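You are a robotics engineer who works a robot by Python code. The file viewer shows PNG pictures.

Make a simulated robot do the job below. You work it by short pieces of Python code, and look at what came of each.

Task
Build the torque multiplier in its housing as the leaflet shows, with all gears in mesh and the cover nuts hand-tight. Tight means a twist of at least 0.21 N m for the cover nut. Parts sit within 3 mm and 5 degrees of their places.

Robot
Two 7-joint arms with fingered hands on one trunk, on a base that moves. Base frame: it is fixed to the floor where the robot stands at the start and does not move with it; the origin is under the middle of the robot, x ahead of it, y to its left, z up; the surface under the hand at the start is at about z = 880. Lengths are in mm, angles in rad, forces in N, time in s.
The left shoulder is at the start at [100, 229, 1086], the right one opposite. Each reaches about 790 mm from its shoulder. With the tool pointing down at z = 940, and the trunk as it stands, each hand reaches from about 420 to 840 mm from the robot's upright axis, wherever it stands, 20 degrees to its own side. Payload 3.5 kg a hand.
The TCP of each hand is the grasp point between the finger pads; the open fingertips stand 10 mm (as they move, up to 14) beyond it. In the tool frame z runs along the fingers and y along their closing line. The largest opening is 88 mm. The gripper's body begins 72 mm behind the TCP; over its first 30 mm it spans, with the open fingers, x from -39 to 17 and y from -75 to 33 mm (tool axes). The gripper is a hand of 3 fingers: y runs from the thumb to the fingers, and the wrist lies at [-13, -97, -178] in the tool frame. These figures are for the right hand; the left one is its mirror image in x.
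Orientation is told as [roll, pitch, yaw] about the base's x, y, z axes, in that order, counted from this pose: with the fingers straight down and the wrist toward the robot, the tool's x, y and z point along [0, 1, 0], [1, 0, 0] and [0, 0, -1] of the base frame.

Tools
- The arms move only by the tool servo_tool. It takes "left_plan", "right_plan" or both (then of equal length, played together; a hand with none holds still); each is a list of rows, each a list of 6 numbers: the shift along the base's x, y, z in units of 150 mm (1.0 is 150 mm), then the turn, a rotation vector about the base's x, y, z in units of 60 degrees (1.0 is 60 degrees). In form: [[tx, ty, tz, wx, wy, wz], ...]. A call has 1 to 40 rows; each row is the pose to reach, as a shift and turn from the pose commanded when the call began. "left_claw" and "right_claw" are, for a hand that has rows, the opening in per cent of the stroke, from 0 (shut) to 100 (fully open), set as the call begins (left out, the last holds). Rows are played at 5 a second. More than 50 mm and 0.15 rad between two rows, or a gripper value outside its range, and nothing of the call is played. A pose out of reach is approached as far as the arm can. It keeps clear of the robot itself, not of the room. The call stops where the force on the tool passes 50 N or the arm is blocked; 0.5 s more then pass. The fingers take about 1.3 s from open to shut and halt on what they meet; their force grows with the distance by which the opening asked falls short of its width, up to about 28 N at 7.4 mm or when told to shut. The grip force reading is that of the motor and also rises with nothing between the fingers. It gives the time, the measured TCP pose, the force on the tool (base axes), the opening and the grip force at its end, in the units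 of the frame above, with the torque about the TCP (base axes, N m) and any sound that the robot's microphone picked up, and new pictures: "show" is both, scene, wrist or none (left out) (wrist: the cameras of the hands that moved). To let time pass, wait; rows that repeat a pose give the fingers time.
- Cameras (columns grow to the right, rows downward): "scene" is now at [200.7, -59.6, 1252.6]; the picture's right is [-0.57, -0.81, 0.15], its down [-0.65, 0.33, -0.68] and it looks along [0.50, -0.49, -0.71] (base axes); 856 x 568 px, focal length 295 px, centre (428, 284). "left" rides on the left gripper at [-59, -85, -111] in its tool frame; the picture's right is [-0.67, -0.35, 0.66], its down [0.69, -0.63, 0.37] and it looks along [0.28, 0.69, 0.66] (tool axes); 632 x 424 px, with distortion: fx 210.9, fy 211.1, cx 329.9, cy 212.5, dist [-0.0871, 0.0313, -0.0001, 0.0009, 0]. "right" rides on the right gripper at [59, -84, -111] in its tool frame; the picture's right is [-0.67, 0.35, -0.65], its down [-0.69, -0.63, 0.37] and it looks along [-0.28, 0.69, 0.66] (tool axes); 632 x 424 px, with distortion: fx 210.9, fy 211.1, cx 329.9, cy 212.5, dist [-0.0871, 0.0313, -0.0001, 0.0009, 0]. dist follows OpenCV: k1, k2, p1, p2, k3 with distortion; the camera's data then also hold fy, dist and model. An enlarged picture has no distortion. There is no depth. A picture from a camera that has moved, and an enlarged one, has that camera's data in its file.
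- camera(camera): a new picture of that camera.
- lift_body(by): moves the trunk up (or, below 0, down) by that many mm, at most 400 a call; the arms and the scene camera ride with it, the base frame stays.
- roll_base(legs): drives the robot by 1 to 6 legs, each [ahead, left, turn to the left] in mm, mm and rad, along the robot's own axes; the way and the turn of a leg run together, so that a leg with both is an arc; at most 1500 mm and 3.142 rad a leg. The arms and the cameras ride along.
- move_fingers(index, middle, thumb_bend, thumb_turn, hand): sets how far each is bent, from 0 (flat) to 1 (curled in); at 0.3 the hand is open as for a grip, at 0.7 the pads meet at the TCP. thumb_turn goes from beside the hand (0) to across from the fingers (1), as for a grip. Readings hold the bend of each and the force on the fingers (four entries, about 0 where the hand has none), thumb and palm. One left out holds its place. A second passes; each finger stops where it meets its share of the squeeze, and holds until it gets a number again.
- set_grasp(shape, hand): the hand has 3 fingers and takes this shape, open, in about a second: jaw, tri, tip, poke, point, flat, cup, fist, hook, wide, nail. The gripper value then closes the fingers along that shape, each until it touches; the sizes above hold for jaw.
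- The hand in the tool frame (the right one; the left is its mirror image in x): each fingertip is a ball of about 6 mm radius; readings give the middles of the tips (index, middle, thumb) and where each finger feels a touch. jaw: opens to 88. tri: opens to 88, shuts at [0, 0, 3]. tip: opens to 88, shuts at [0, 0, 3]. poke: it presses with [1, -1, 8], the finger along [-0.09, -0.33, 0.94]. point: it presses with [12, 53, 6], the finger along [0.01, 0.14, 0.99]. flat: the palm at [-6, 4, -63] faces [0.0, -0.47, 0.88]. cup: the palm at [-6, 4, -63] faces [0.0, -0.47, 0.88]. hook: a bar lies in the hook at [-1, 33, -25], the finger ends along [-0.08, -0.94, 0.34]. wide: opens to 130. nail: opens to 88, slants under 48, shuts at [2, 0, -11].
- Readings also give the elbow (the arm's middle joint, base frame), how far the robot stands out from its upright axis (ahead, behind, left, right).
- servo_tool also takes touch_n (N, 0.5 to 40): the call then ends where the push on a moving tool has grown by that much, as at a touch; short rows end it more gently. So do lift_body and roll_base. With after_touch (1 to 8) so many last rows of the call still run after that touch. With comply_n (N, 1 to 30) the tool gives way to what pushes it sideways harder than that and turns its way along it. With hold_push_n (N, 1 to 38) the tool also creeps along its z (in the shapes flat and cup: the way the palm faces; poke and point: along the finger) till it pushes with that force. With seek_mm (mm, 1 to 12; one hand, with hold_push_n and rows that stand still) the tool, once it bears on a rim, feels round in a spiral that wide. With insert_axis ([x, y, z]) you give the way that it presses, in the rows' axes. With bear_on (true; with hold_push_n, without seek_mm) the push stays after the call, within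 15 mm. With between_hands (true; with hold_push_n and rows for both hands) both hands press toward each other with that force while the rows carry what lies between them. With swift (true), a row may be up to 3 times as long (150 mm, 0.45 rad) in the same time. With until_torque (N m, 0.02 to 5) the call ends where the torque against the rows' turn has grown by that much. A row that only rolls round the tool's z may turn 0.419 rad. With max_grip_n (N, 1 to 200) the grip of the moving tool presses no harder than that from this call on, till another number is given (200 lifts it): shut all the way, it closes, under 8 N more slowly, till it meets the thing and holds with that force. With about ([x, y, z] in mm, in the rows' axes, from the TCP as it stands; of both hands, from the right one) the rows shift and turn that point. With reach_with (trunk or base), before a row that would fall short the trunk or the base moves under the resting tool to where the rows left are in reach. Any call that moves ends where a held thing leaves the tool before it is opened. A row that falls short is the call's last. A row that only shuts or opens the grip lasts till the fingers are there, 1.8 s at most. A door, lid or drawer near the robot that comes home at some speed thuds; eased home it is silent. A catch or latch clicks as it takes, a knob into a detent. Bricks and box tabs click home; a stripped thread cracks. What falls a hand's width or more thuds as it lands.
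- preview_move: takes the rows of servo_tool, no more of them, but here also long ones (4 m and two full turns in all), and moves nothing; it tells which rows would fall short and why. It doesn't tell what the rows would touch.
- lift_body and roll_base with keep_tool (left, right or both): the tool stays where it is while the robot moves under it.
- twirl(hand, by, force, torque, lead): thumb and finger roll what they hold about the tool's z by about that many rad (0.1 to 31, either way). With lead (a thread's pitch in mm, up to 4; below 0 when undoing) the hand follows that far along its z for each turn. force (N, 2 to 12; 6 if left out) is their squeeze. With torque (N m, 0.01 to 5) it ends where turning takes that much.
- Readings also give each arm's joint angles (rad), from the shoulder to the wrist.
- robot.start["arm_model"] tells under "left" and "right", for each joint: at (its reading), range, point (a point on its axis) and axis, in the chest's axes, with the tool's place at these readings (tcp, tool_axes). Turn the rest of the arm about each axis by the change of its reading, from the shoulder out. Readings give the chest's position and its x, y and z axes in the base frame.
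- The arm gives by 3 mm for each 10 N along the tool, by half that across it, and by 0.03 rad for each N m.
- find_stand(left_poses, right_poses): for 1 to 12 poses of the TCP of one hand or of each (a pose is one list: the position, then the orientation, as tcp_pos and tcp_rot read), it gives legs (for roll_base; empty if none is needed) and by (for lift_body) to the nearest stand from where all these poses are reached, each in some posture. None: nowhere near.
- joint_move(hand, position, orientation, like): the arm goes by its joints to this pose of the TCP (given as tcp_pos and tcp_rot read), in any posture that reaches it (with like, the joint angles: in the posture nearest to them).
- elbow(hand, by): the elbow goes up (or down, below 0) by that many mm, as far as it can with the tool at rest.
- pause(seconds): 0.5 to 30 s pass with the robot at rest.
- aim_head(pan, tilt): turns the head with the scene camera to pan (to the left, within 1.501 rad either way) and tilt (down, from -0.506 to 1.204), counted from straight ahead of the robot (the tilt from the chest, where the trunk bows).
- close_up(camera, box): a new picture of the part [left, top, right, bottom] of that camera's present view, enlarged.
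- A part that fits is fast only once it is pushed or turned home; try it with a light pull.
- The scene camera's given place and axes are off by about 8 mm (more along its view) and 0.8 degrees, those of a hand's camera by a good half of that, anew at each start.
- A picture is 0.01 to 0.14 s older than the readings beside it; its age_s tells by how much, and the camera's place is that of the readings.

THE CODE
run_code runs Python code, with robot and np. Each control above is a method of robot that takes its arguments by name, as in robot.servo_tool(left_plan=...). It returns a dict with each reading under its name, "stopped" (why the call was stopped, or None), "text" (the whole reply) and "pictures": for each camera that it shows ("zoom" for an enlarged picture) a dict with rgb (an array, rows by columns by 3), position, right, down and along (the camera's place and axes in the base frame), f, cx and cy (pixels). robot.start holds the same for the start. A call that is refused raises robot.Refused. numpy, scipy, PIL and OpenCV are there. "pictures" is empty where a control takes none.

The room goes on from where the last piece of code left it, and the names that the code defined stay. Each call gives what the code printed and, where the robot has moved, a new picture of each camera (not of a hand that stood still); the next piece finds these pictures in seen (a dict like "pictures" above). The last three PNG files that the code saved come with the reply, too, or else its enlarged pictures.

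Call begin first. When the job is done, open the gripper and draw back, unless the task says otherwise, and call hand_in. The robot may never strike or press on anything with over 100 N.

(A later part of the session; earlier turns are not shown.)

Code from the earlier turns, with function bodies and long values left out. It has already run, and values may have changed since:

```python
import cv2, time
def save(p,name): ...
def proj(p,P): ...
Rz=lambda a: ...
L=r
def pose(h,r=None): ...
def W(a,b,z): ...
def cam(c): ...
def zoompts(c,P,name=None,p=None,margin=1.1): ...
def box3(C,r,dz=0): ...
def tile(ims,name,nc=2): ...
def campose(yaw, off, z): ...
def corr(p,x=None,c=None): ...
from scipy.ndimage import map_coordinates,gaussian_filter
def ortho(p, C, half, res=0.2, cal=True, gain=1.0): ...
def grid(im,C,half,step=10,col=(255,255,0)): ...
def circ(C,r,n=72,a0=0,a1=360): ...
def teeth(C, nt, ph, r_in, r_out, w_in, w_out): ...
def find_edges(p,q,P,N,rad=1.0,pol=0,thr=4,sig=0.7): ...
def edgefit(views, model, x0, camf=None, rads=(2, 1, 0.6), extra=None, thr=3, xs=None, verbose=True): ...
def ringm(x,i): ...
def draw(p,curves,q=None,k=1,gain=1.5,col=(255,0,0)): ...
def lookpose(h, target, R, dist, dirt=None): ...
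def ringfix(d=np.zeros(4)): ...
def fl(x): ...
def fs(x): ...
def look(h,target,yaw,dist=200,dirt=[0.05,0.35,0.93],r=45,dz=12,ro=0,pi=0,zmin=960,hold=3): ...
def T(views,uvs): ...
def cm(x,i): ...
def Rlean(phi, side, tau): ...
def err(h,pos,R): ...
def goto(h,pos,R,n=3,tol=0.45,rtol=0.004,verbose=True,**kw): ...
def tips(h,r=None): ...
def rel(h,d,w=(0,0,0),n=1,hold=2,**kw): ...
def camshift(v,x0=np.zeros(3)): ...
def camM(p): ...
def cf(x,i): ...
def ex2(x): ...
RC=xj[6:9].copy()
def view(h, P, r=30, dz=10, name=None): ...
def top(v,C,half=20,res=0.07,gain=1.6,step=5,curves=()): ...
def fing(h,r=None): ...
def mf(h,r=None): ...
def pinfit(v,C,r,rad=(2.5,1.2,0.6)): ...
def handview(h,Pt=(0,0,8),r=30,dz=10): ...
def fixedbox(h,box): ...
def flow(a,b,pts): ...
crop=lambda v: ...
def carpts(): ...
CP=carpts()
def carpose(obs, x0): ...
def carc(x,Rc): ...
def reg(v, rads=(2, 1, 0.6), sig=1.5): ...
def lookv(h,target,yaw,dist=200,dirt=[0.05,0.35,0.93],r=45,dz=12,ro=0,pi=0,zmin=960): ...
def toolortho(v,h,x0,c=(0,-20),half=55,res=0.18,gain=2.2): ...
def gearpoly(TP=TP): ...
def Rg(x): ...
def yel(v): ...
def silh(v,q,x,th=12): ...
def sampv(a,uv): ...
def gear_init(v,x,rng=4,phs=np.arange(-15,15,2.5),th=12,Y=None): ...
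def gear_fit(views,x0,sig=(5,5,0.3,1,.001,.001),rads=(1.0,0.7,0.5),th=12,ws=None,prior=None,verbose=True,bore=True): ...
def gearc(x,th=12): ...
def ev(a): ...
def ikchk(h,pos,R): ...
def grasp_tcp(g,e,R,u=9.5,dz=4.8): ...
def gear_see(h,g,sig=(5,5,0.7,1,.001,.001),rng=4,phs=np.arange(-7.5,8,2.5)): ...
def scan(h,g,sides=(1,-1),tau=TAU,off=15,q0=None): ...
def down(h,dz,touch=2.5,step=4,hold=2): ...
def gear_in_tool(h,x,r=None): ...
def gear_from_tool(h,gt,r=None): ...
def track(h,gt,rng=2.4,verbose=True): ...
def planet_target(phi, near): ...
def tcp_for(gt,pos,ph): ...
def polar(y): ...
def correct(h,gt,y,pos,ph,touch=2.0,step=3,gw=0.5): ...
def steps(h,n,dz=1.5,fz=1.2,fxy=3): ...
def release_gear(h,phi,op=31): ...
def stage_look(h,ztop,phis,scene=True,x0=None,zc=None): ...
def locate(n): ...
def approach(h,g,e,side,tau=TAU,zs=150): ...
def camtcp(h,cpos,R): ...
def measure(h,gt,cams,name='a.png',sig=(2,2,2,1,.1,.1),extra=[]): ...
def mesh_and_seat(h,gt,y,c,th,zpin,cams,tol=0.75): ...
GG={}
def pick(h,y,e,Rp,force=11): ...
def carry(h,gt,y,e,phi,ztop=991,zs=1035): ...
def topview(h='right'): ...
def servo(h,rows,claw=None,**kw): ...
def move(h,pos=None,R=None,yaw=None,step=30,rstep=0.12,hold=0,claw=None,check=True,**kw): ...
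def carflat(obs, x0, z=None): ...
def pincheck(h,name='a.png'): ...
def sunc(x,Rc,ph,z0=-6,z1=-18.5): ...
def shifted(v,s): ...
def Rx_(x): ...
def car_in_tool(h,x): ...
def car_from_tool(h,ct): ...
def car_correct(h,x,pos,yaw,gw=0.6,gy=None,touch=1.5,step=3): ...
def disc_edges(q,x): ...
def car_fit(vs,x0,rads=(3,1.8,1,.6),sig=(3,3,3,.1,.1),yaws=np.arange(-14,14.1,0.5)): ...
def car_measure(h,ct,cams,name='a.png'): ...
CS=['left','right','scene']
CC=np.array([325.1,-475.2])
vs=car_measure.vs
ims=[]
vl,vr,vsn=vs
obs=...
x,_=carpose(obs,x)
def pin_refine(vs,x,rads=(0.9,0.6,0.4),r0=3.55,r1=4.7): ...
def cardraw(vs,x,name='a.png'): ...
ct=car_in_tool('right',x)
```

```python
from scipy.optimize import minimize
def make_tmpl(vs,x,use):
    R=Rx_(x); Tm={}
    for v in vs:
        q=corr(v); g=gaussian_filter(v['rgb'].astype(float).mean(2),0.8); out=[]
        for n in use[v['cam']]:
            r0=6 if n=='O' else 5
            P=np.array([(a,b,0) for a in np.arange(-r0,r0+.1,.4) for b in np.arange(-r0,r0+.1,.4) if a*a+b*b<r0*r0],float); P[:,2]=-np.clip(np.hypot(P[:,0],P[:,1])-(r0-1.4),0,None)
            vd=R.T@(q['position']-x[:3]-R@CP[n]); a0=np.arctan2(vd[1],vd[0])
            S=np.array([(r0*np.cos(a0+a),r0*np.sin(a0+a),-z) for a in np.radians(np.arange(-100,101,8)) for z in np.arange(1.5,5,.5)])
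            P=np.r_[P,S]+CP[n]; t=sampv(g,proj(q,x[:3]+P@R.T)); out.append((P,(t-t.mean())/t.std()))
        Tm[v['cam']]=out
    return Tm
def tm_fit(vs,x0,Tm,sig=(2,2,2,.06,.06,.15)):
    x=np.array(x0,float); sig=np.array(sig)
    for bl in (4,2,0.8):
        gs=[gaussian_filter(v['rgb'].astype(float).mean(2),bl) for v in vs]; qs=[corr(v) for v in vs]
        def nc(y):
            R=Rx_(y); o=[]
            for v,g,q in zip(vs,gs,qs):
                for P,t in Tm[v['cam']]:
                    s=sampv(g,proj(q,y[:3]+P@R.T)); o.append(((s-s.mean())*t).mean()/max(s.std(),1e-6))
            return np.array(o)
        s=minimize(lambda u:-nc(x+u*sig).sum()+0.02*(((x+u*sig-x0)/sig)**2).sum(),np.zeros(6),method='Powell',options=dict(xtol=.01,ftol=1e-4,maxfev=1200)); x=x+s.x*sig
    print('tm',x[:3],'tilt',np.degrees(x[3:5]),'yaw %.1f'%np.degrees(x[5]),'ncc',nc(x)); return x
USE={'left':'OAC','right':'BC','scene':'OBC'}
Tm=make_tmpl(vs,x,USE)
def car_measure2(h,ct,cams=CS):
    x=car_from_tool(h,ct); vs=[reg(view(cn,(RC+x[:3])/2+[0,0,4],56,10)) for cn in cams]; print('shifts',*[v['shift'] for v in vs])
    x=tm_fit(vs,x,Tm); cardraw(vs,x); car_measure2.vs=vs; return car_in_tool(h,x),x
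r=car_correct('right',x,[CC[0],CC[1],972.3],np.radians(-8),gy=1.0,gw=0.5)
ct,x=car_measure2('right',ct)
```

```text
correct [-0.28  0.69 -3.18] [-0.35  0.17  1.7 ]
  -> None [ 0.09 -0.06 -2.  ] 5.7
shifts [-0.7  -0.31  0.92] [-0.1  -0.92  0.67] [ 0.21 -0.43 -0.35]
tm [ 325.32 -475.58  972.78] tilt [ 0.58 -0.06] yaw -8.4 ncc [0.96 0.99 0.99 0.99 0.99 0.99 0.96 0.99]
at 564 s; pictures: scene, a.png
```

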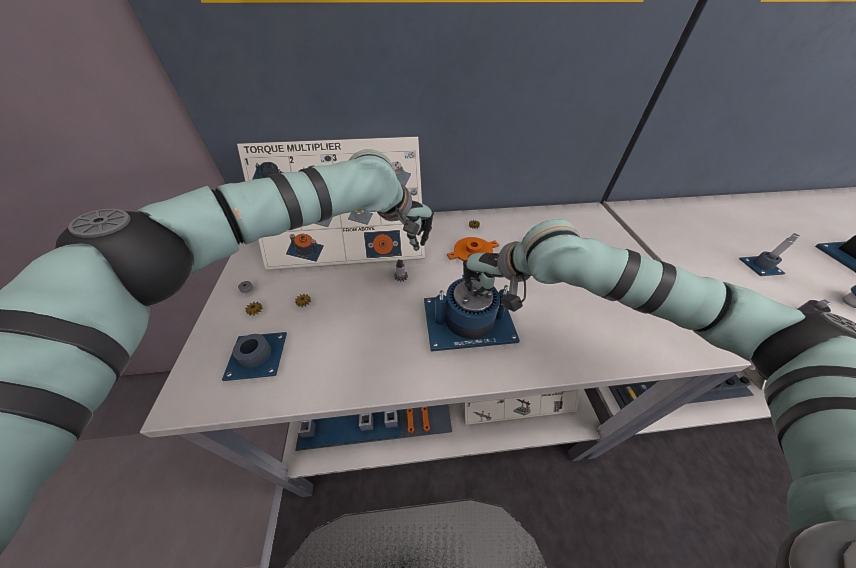

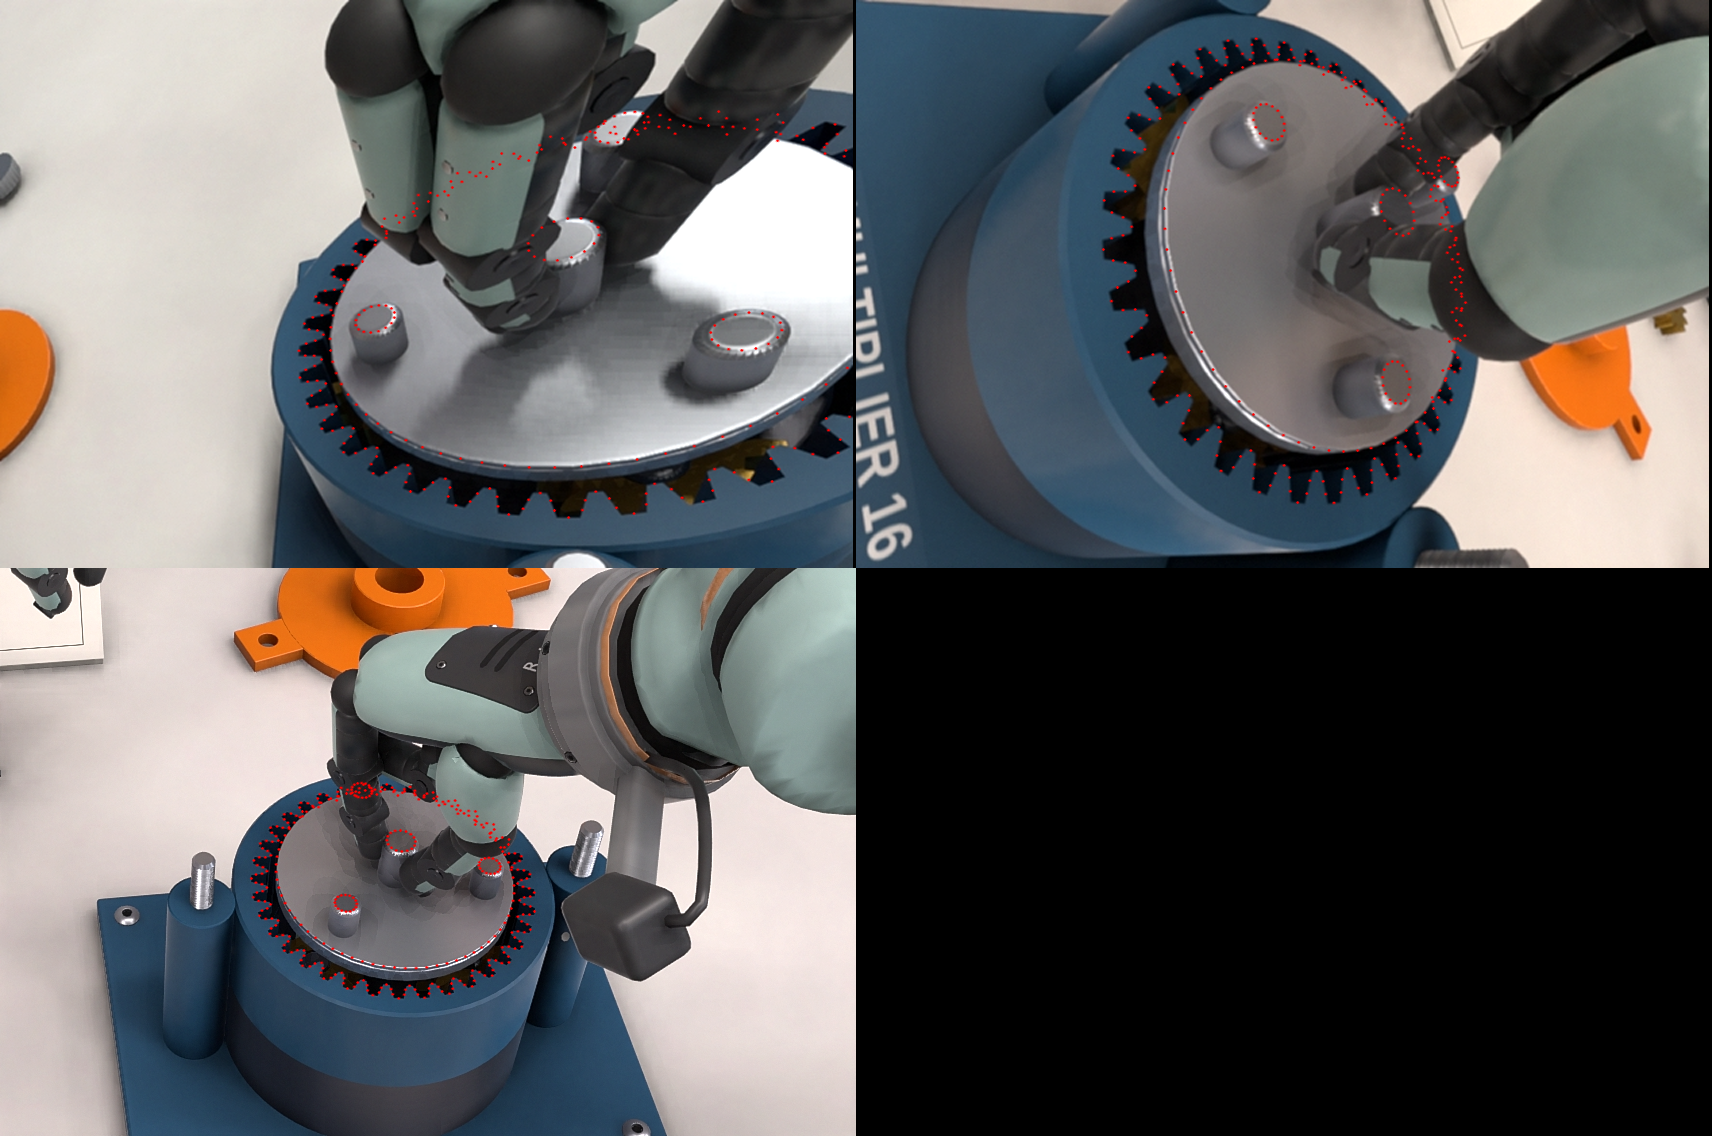

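```python
ok=steps('right',4,fz=-0.5); print(ok)
ct,x=car_measure2('right',ct)
```

```text
[325.3, -474.9, 981.2] [ 0.08  0.2  -2.16] [7.2, 0.0, 0.0, 0.0, 7.0, 0.0] 5.7
[325.9, -472.4, 980.2] [-0.18 -0.12 -2.08] [7.3, 0.0, 0.0, 0.1, 7.1, 0.1] 5.7
[325.5, -473.1, 979.5] [ 0.2  -0.25 -1.97] [7.3, 0.1, 0.0, 0.0, 7.0, 0.0] 5.7
[326.9, -472.1, 977.8] [-0.68  0.21 -2.11] [7.3, 0.1, 0.1, 0.0, 7.0, 0.0] 5.7
True
shifts [-0.67 -0.27  0.9 ] [-0.24 -1.86  0.49] [ 0.21 -0.37 -0.28]
tm [ 325.47 -474.6   965.94] tilt [0.17 0.23] yaw -7.7 ncc [0.91 0.98 0.94 0.97 0.98 0.99 0.88 0.97]
at 567 s; pictures: scene, right, a.png
```

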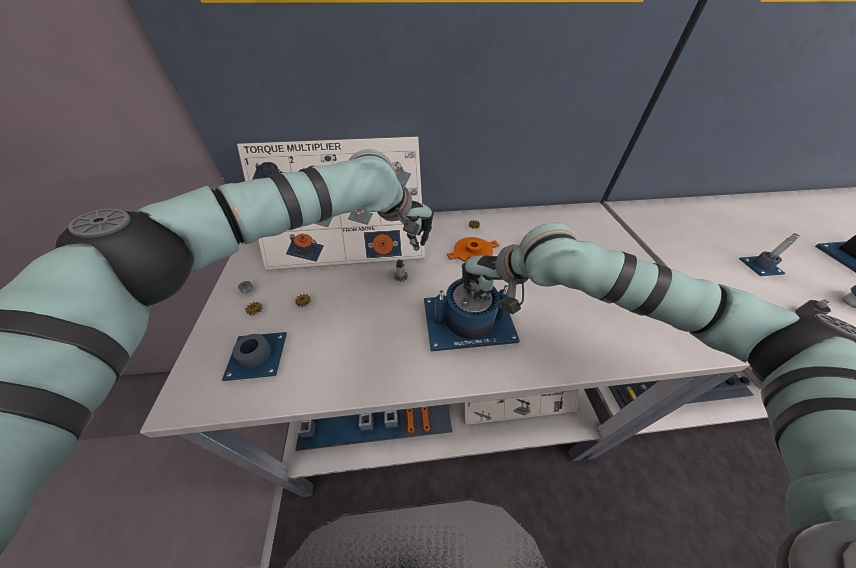

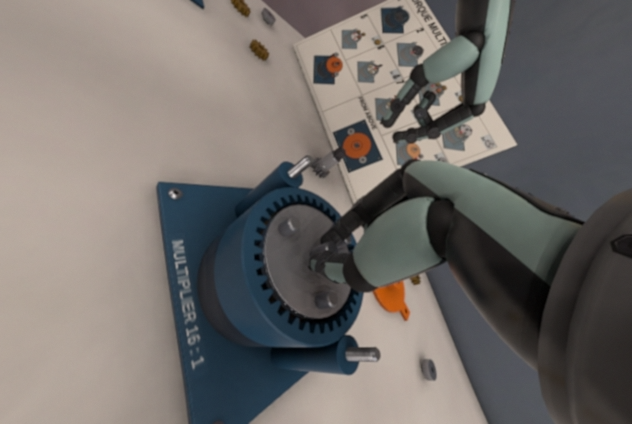

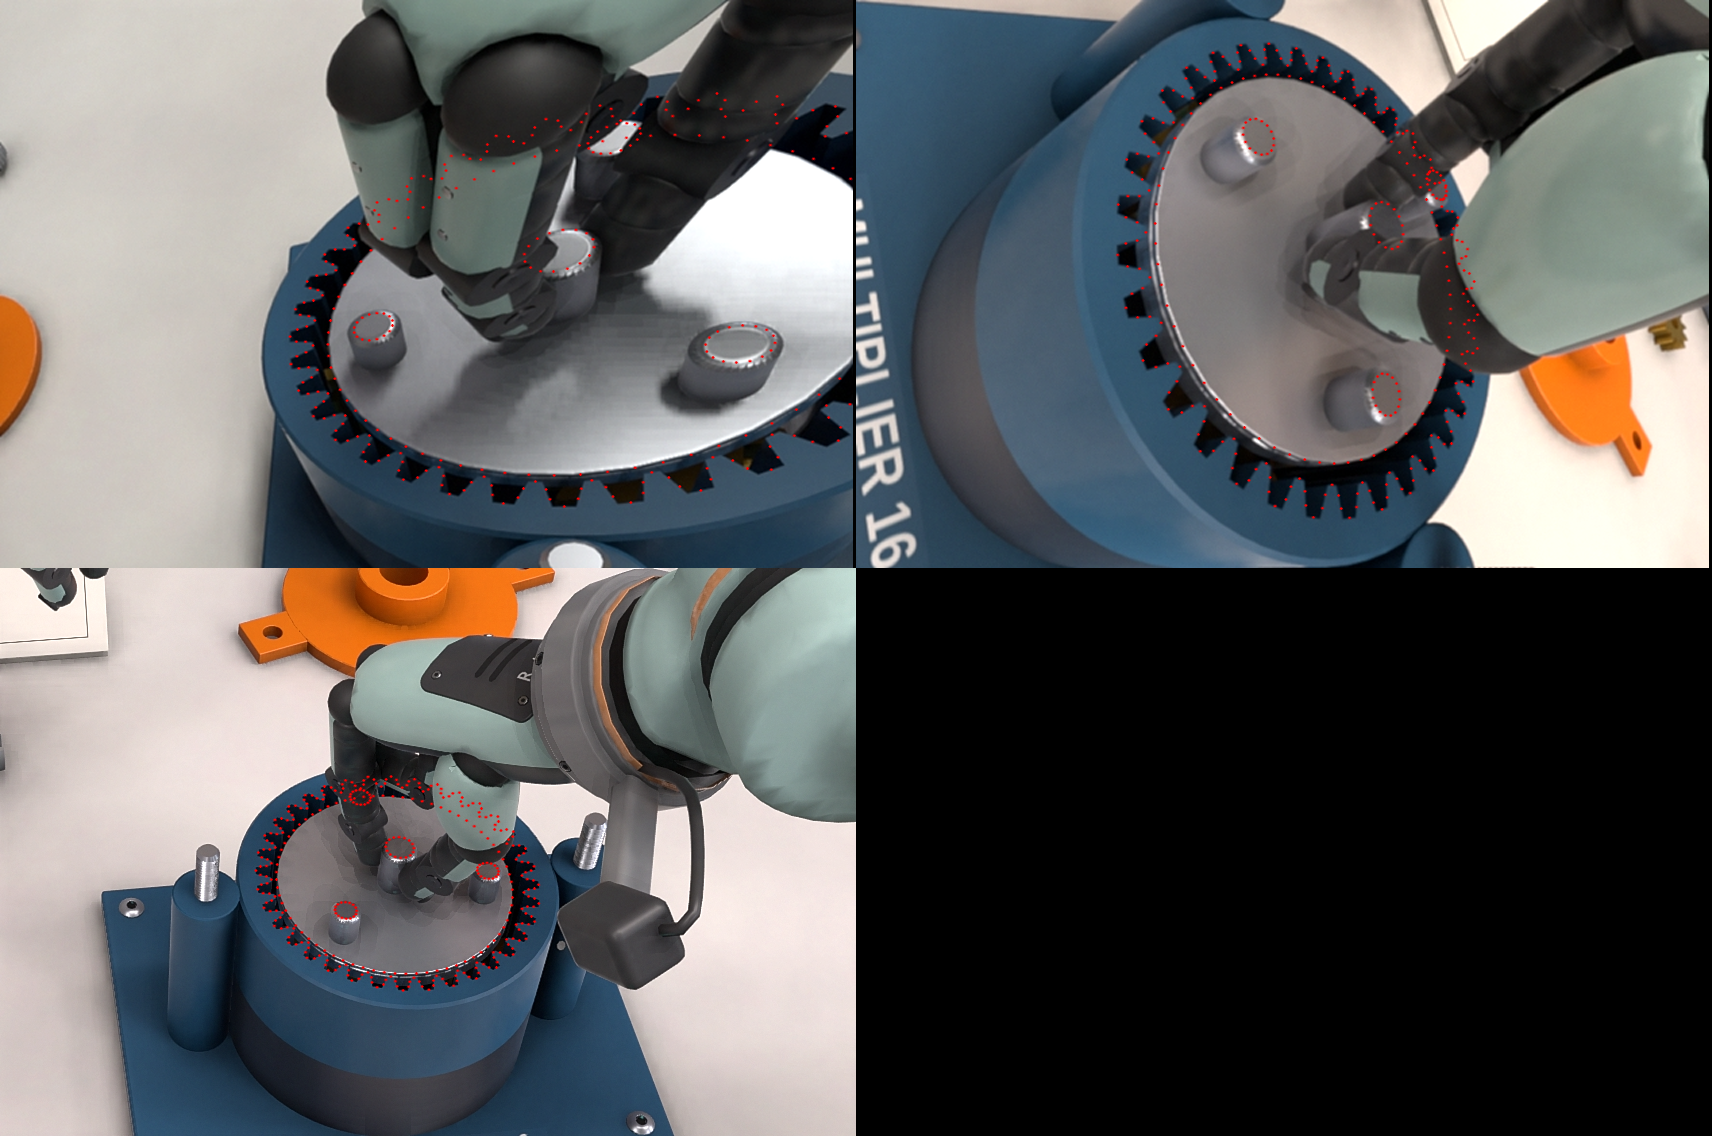

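```python
r=rel('right',(-0.3,-0.3,0),hold=1)
ok=steps('right',4,fz=-0.3); print(ok)
ct,x=car_measure2('right',ct)
```

```text
[325.4, -473.2, 977.0] [ 0.31  0.1  -1.76] [7.3, 0.1, 0.0, 0.0, 6.7, 0.0] 5.7
[325.3, -474.5, 975.8] [ 0.25  0.17 -2.07] [7.3, 0.0, 0.0, 0.0, 7.0, 0.0] 5.7
[325.4, -474.2, 973.6] [ 0.4  -0.07 -1.7 ] [7.3, 0.0, 0.0, 0.1, 6.8, 0.1] 5.7
[324.7, -473.3, 971.9] [-0.03 -0.19 -2.3 ] [7.3, 0.1, 0.0, 0.0, 6.8, 0.0] 5.7
True
shifts [-0.64 -0.25  0.9 ] [ 1.22 -0.79  1.32] [ 0.15 -0.36 -0.31]
tm [ 324.97 -474.6   960.92] tilt [ 0.83 -0.59] yaw -7.4 ncc [0.89 0.97 0.93 0.92 0.97 0.99 0.82 0.97]
at 572 s; pictures: scene, right, a.png
```

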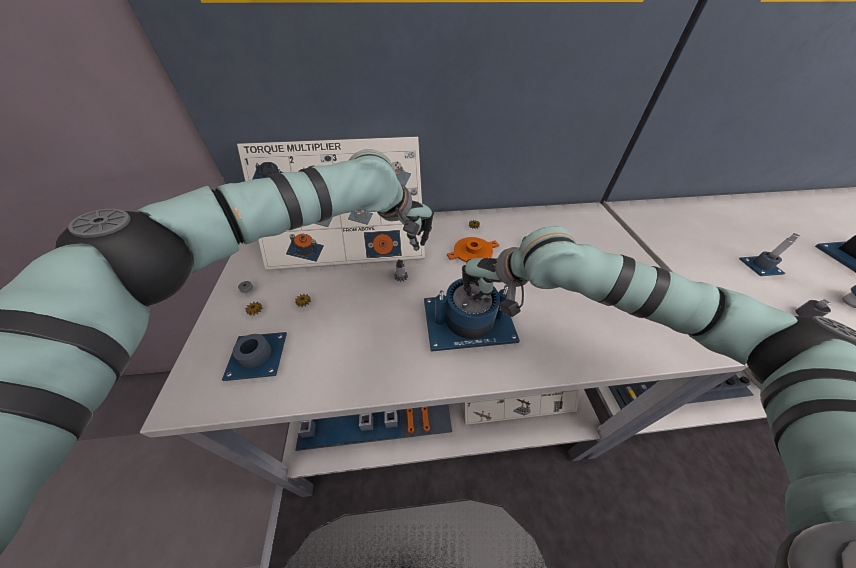

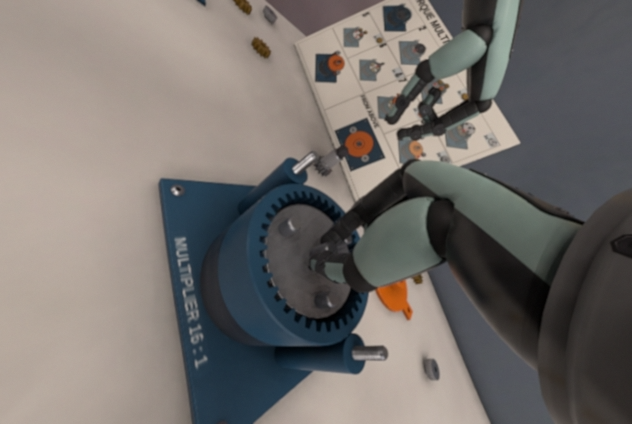

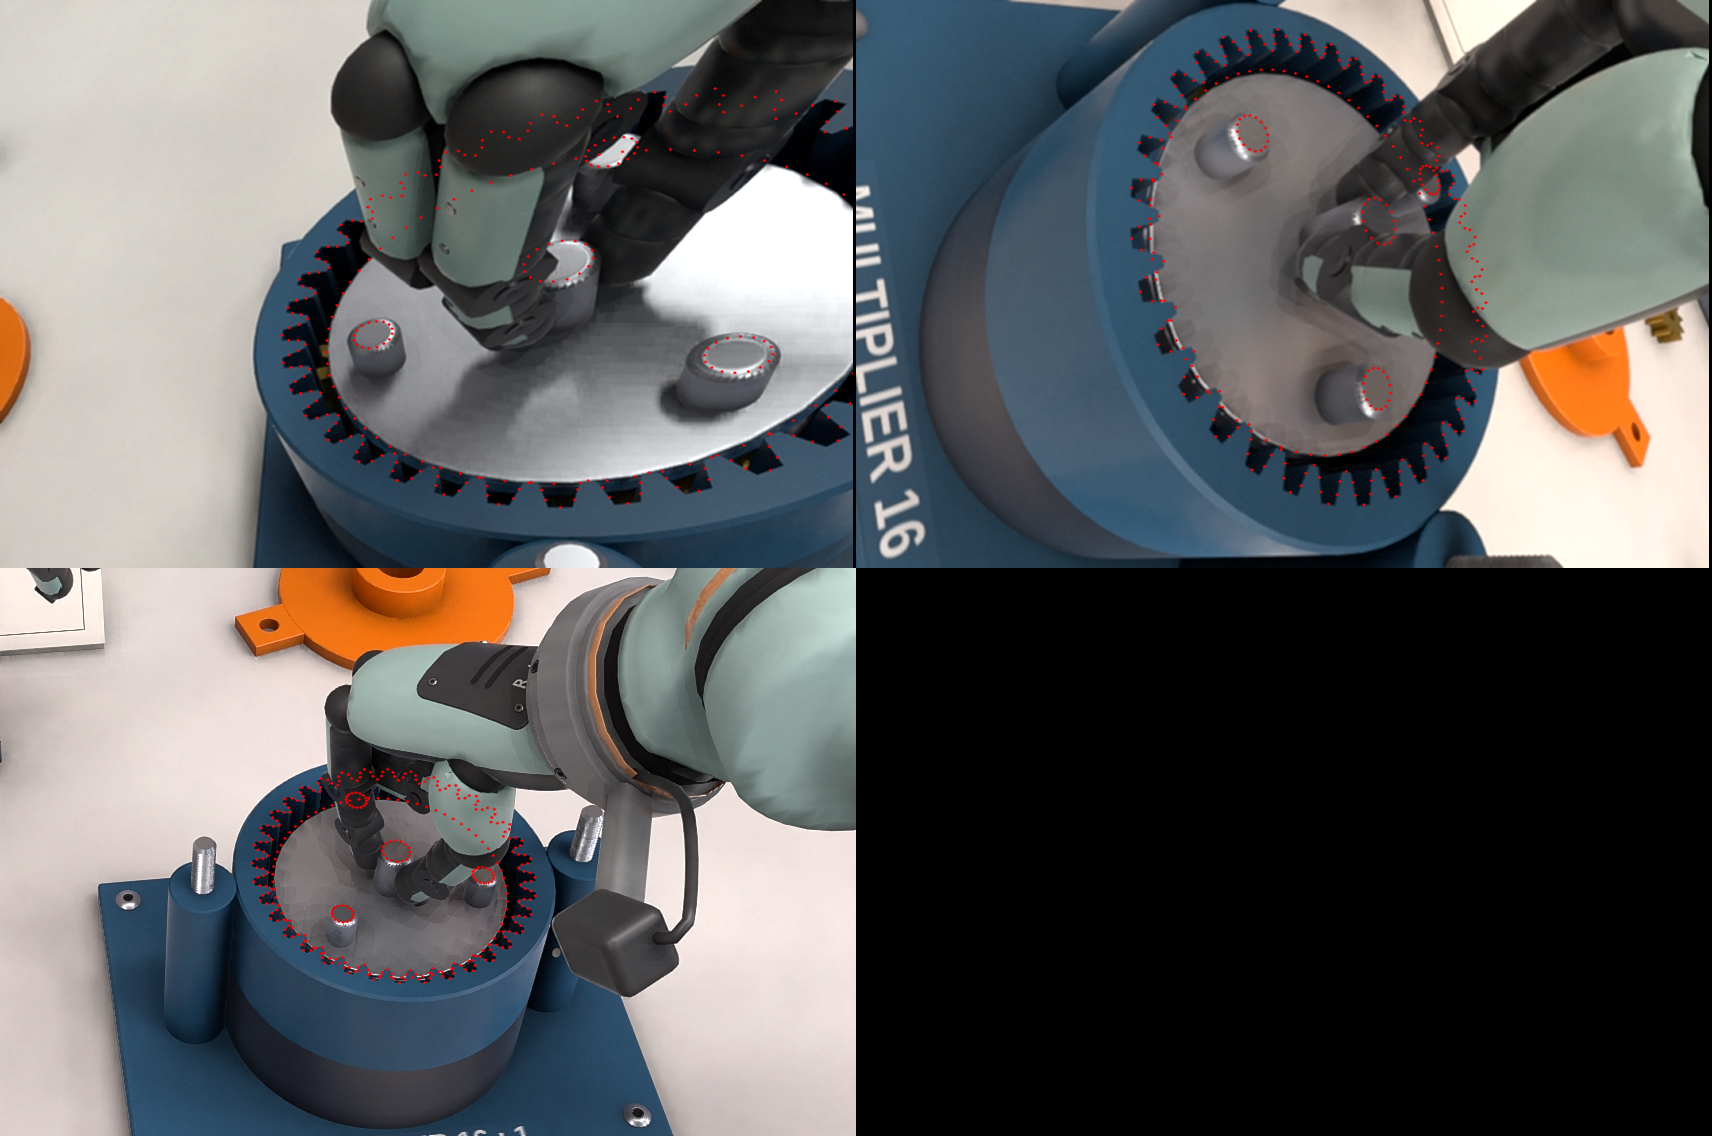

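```python
ok=steps('right',7,fz=0.0); print(ok)
ct,x=car_measure2('right',ct)
```

```text
[325.6, -473.7, 970.5] [ 0.38  0.08 -2.06] [7.4, 0.0, 0.1, 0.0, 7.0, 0.1] 5.7
[324.9, -473.6, 968.4] [ 0.27 -0.13 -1.97] [7.3, 0.0, 0.1, 0.0, 7.0, 0.0] 5.7
[325.7, -474.0, 967.1] [ 0.1  -0.27 -2.03] [6.8, 0.1, 0.0, 0.0, 6.5, 0.0] 5.6
[324.6, -473.5, 966.4] [ 0.65  0.65 -1.66] [7.1, 0.0, 0.1, 0.0, 6.7, 0.1] 4.7
[324.2, -473.2, 965.9] [ 0.55 -0.13  0.47] [8.0, 0.1, 0.0, 0.0, 6.8, 0.0] 4.9
False
shifts [-0.71 -0.31  0.85] [ 0.47 -1.12  0.34] [ 0.23 -0.45 -0.31]
tm [ 325.14 -474.67  954.44] tilt [ 0.95 -1.12] yaw -2.0 ncc [0.4  0.95 0.83 0.78 0.89 0.93 0.47 0.85]
at 577 s; pictures: scene, right, a.png
```

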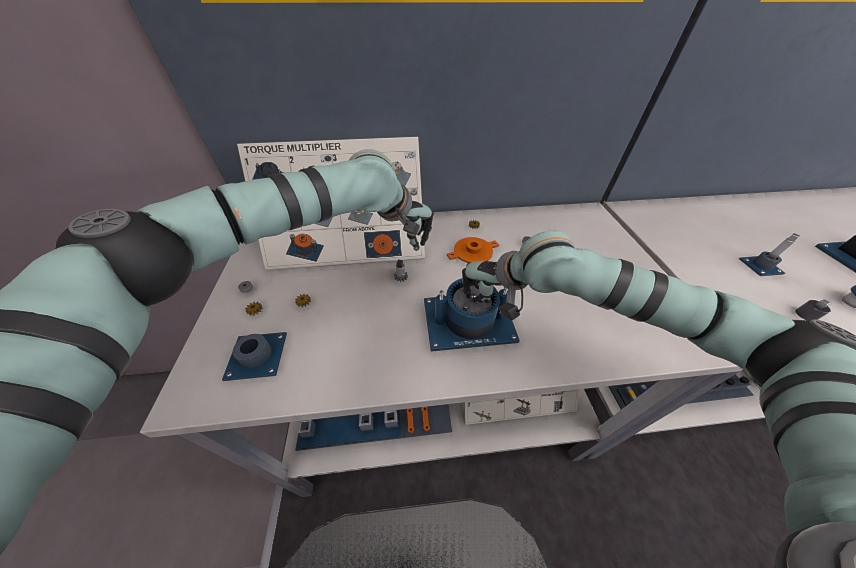

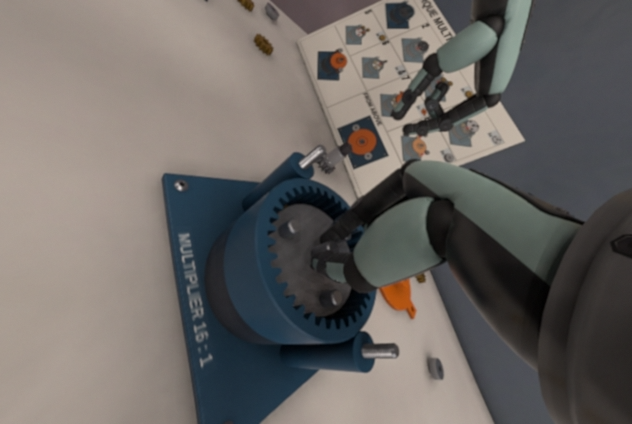

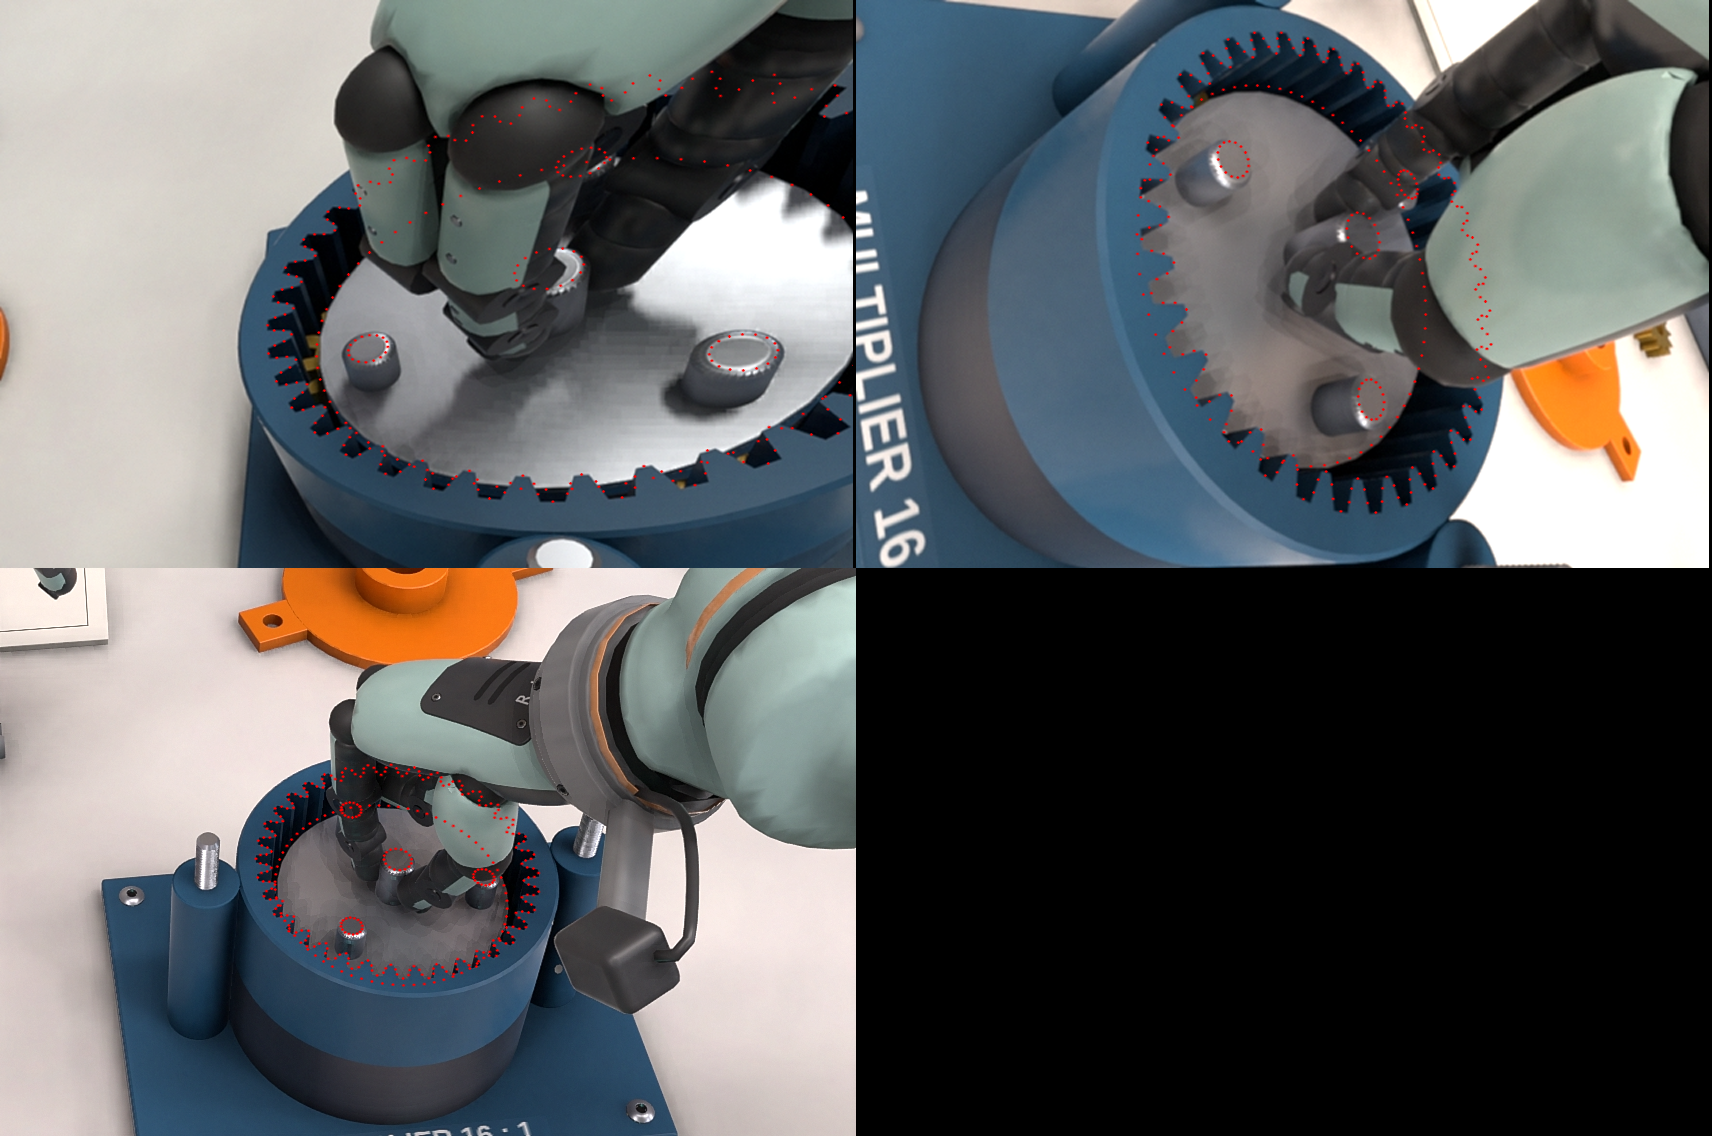

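```python
h='right'
r=servo(h,[[0]*6]*6,claw=20); print(mf(h)); fing(h)
r=rel(h,(0,0,12),n=4,hold=2); print(mf(h),r[h+'_finger forces'])
r=rel(h,(0,0,60),n=6,hold=2)
topview('right')
vs=[reg(view(cn,RC-[0,0,4],56,10)) for cn in CS]; print(*[v['shift'] for v in vs])
x=pin_refine(vs,np.r_[325.2,-475.1,953.7,0,0,x[5]],rads=(1.5,0.9,0.6,0.4)); cardraw(vs,x)
```

```text
[ 0.14 -0.07  0.28]
 w 19.1 tips [[-0.4, 15.3, 3.1], [-6.8, -2.4, -40.2], [0.2, -16.1, 2.4]] ff [0.0, 0.0, 0.1, 0.0, 0.1, 0.1]
[-0.16  0.18 -0.14] [0.1, 0.0, 0.1, 0.0, 0.0, 0.1]
[-0.74 -0.34  1.  ] [-0.5  -0.31 -0.62] [ 0.15 -0.28 -0.09]
n 215 med|res|px 0.43
pins [ 324.72 -475.18  954.06] tilt [-0.27  0.06] yaw -2.4
at 584 s; pictures: scene, right, a.png
```

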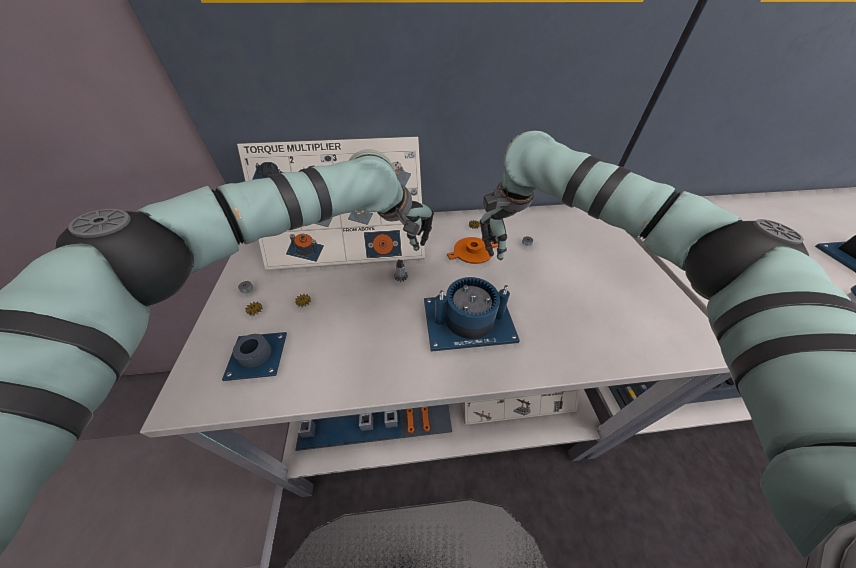

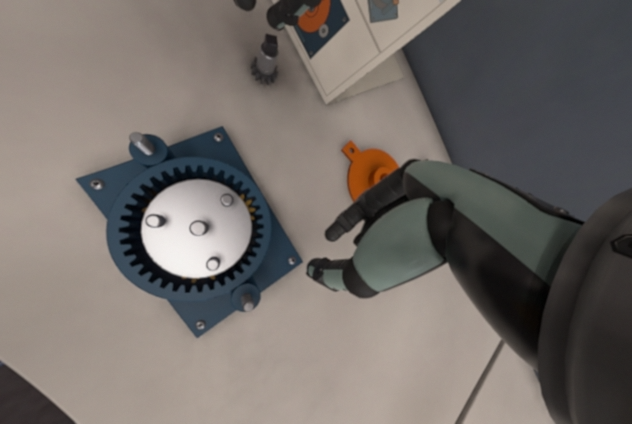

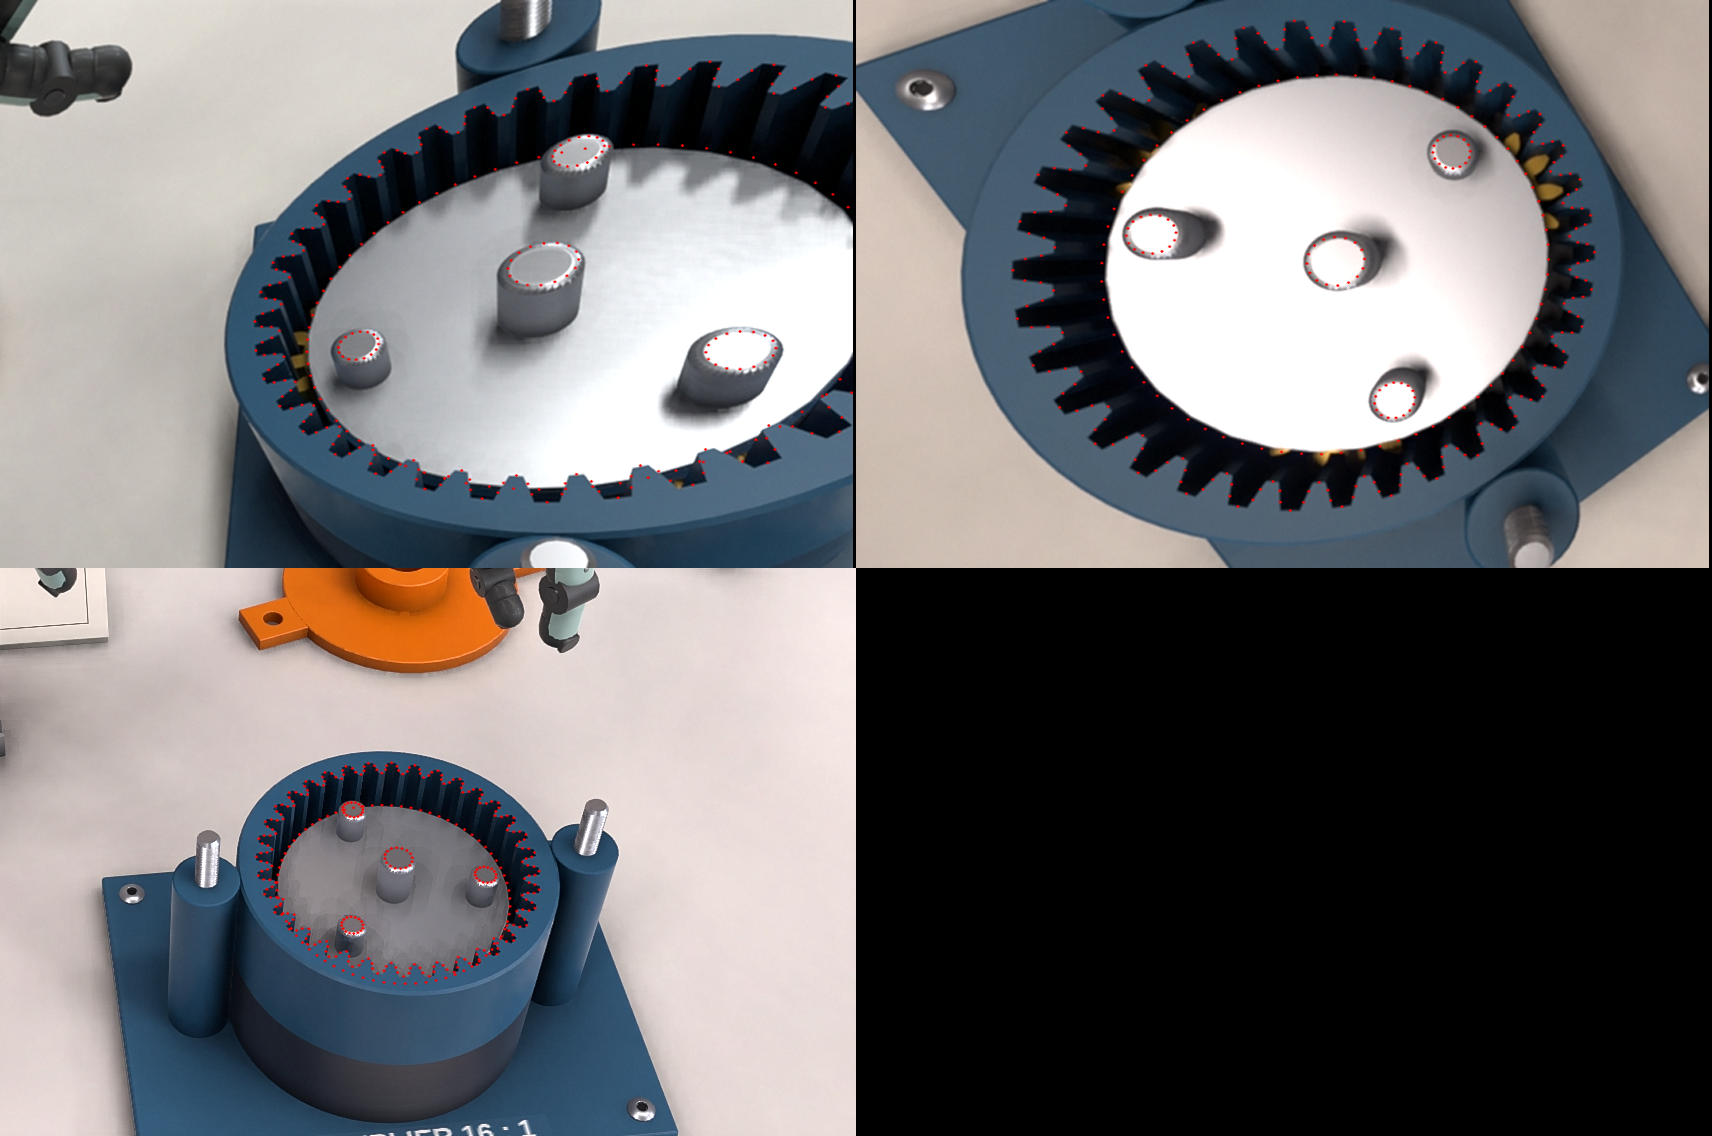

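```python
XC2=x.copy(); PH2=np.degrees(x[5])+np.array([0,120,-120]); print(PH2)
print(pose('right')[0],L['right_joint angles'],L['left_joint angles'])
p,R=pose('right'); r=move('right',p+[-20,-110,30],Rz(0.3)@R,step=25)
h='left'; g=GG['g2']; e=g[3]+np.radians(15-120)
p,R=pose(h); r=move(h,[440,-330,1050],step=25)
scan('left',g,sides=(1,))
y,Rp,v=approach(h,g,e,1); save(draw(v,gearc(y),None,1.35,1.2),'a.png')
```

```text
[  -2.41  117.59 -122.41]
[ 364.9 -549.6 1020.3] [1.361, 0.859, -1.079, 1.281, 1.927, -1.726, 0.915] [1.62, 0.443, -1.389, 1.098, 1.723, -0.983, 0.552]
side 1 k -5 e -130 [ 0.74  0.49 -0.06  1.01  1.55 -1.42  0.18] m 0.89 elbow [ 275.   85. 1030.]
side 1 k -4 e -100 [ 0.66  0.83 -0.62  1.45  1.12 -0.88  1.15] m 1.06 elbow [ 270.  172. 1057.]
side 1 k -3 e -70 [ 0.47  0.36 -0.19  1.62  0.49 -1.41  1.66] m 0.77 elbow [204.  90. 966.]
side 1 k -2 e -40 [ 0.53  0.08 -0.12  1.54  0.06 -1.73  2.15] m 0.48 elbow [182.   7. 956.]
[1.124, 1.121, -1.391, 1.536, 1.087, -0.489, 1.546]
score 0.7669456310170324
gear [ 550.95 -154.25  893.47] ph 4.8 tilt [-0.   -0.01] n [74] res 0.29
at 595 s; pictures: scene, right, left, a.png
```

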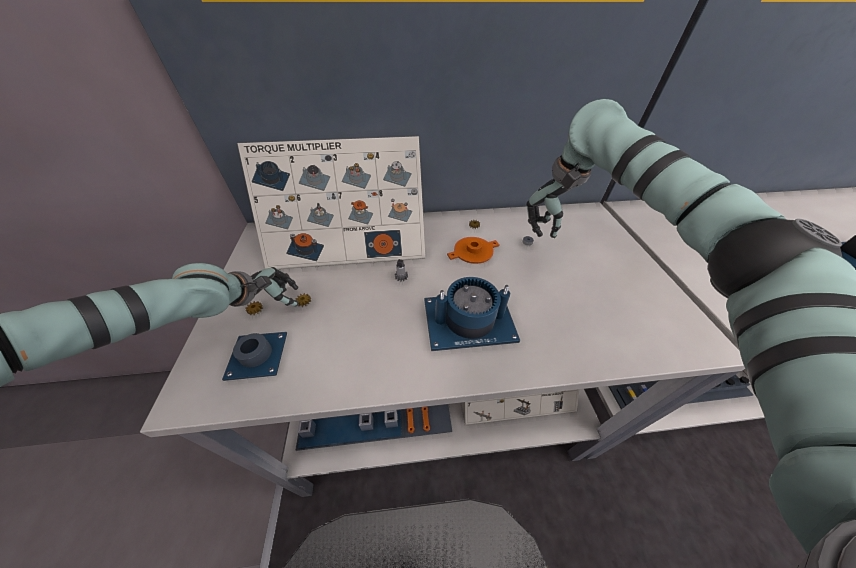

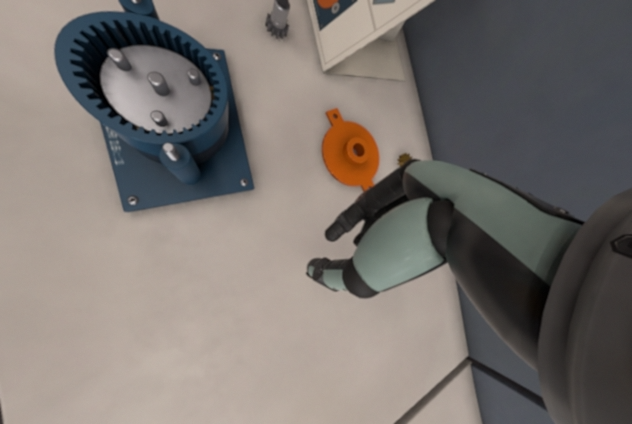

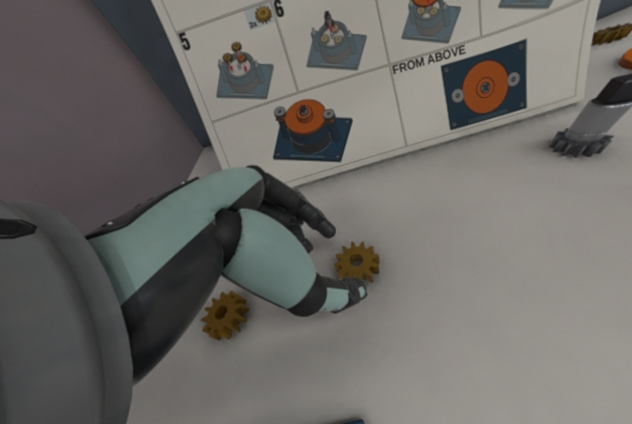

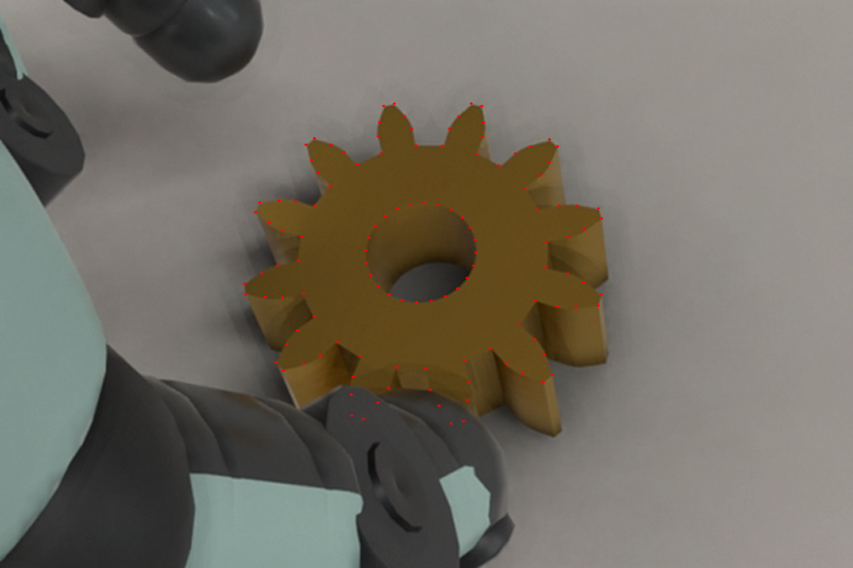

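```python
gt,y=pick(h,y,e,Rp)
```

```text
[  1.55  -0.87 -21.97]
[551.6, -143.9, 890.1] True
score 0.97 gear [ 550.46 -155.03  893.04] ph 4.8 tilt [-0.   -0.02] n [87] res 0.43
left to go [ 1.26  0.25 -1.19]
score 0.97 gear [ 550.28 -155.68  892.31] ph 4.8 tilt [-0.01 -0.01] n [88] res 0.47
left to go [ 0.28 -0.9  -1.53]
 w 20.0 tips [[-0.3, 14.9, 3.0], [6.6, -2.9, -49.5], [0.0, -17.6, 1.6]] ff [9.6, 0.0, 0.1, 0.0, 9.4, 0.1]
score 0.72 gear [ 549.42 -155.21  892.41] ph 4.9 tilt [0.04 0.08] n [71] res 0.29
gear [ 550.5  -155.79  905.46] ph 4.8 tilt [ 3.49 -0.3 ] n [72] res 0.29
[-10.14  -0.57   5.18]
 w 20.0 tips [[-0.3, 14.9, 3.0], [6.6, -2.9, -49.5], [0.0, -17.6, 1.6]] ff [9.4, 0.0, 0.0, 0.0, 9.4, 0.1]
at 604 s; pictures: scene, left, a.png
```

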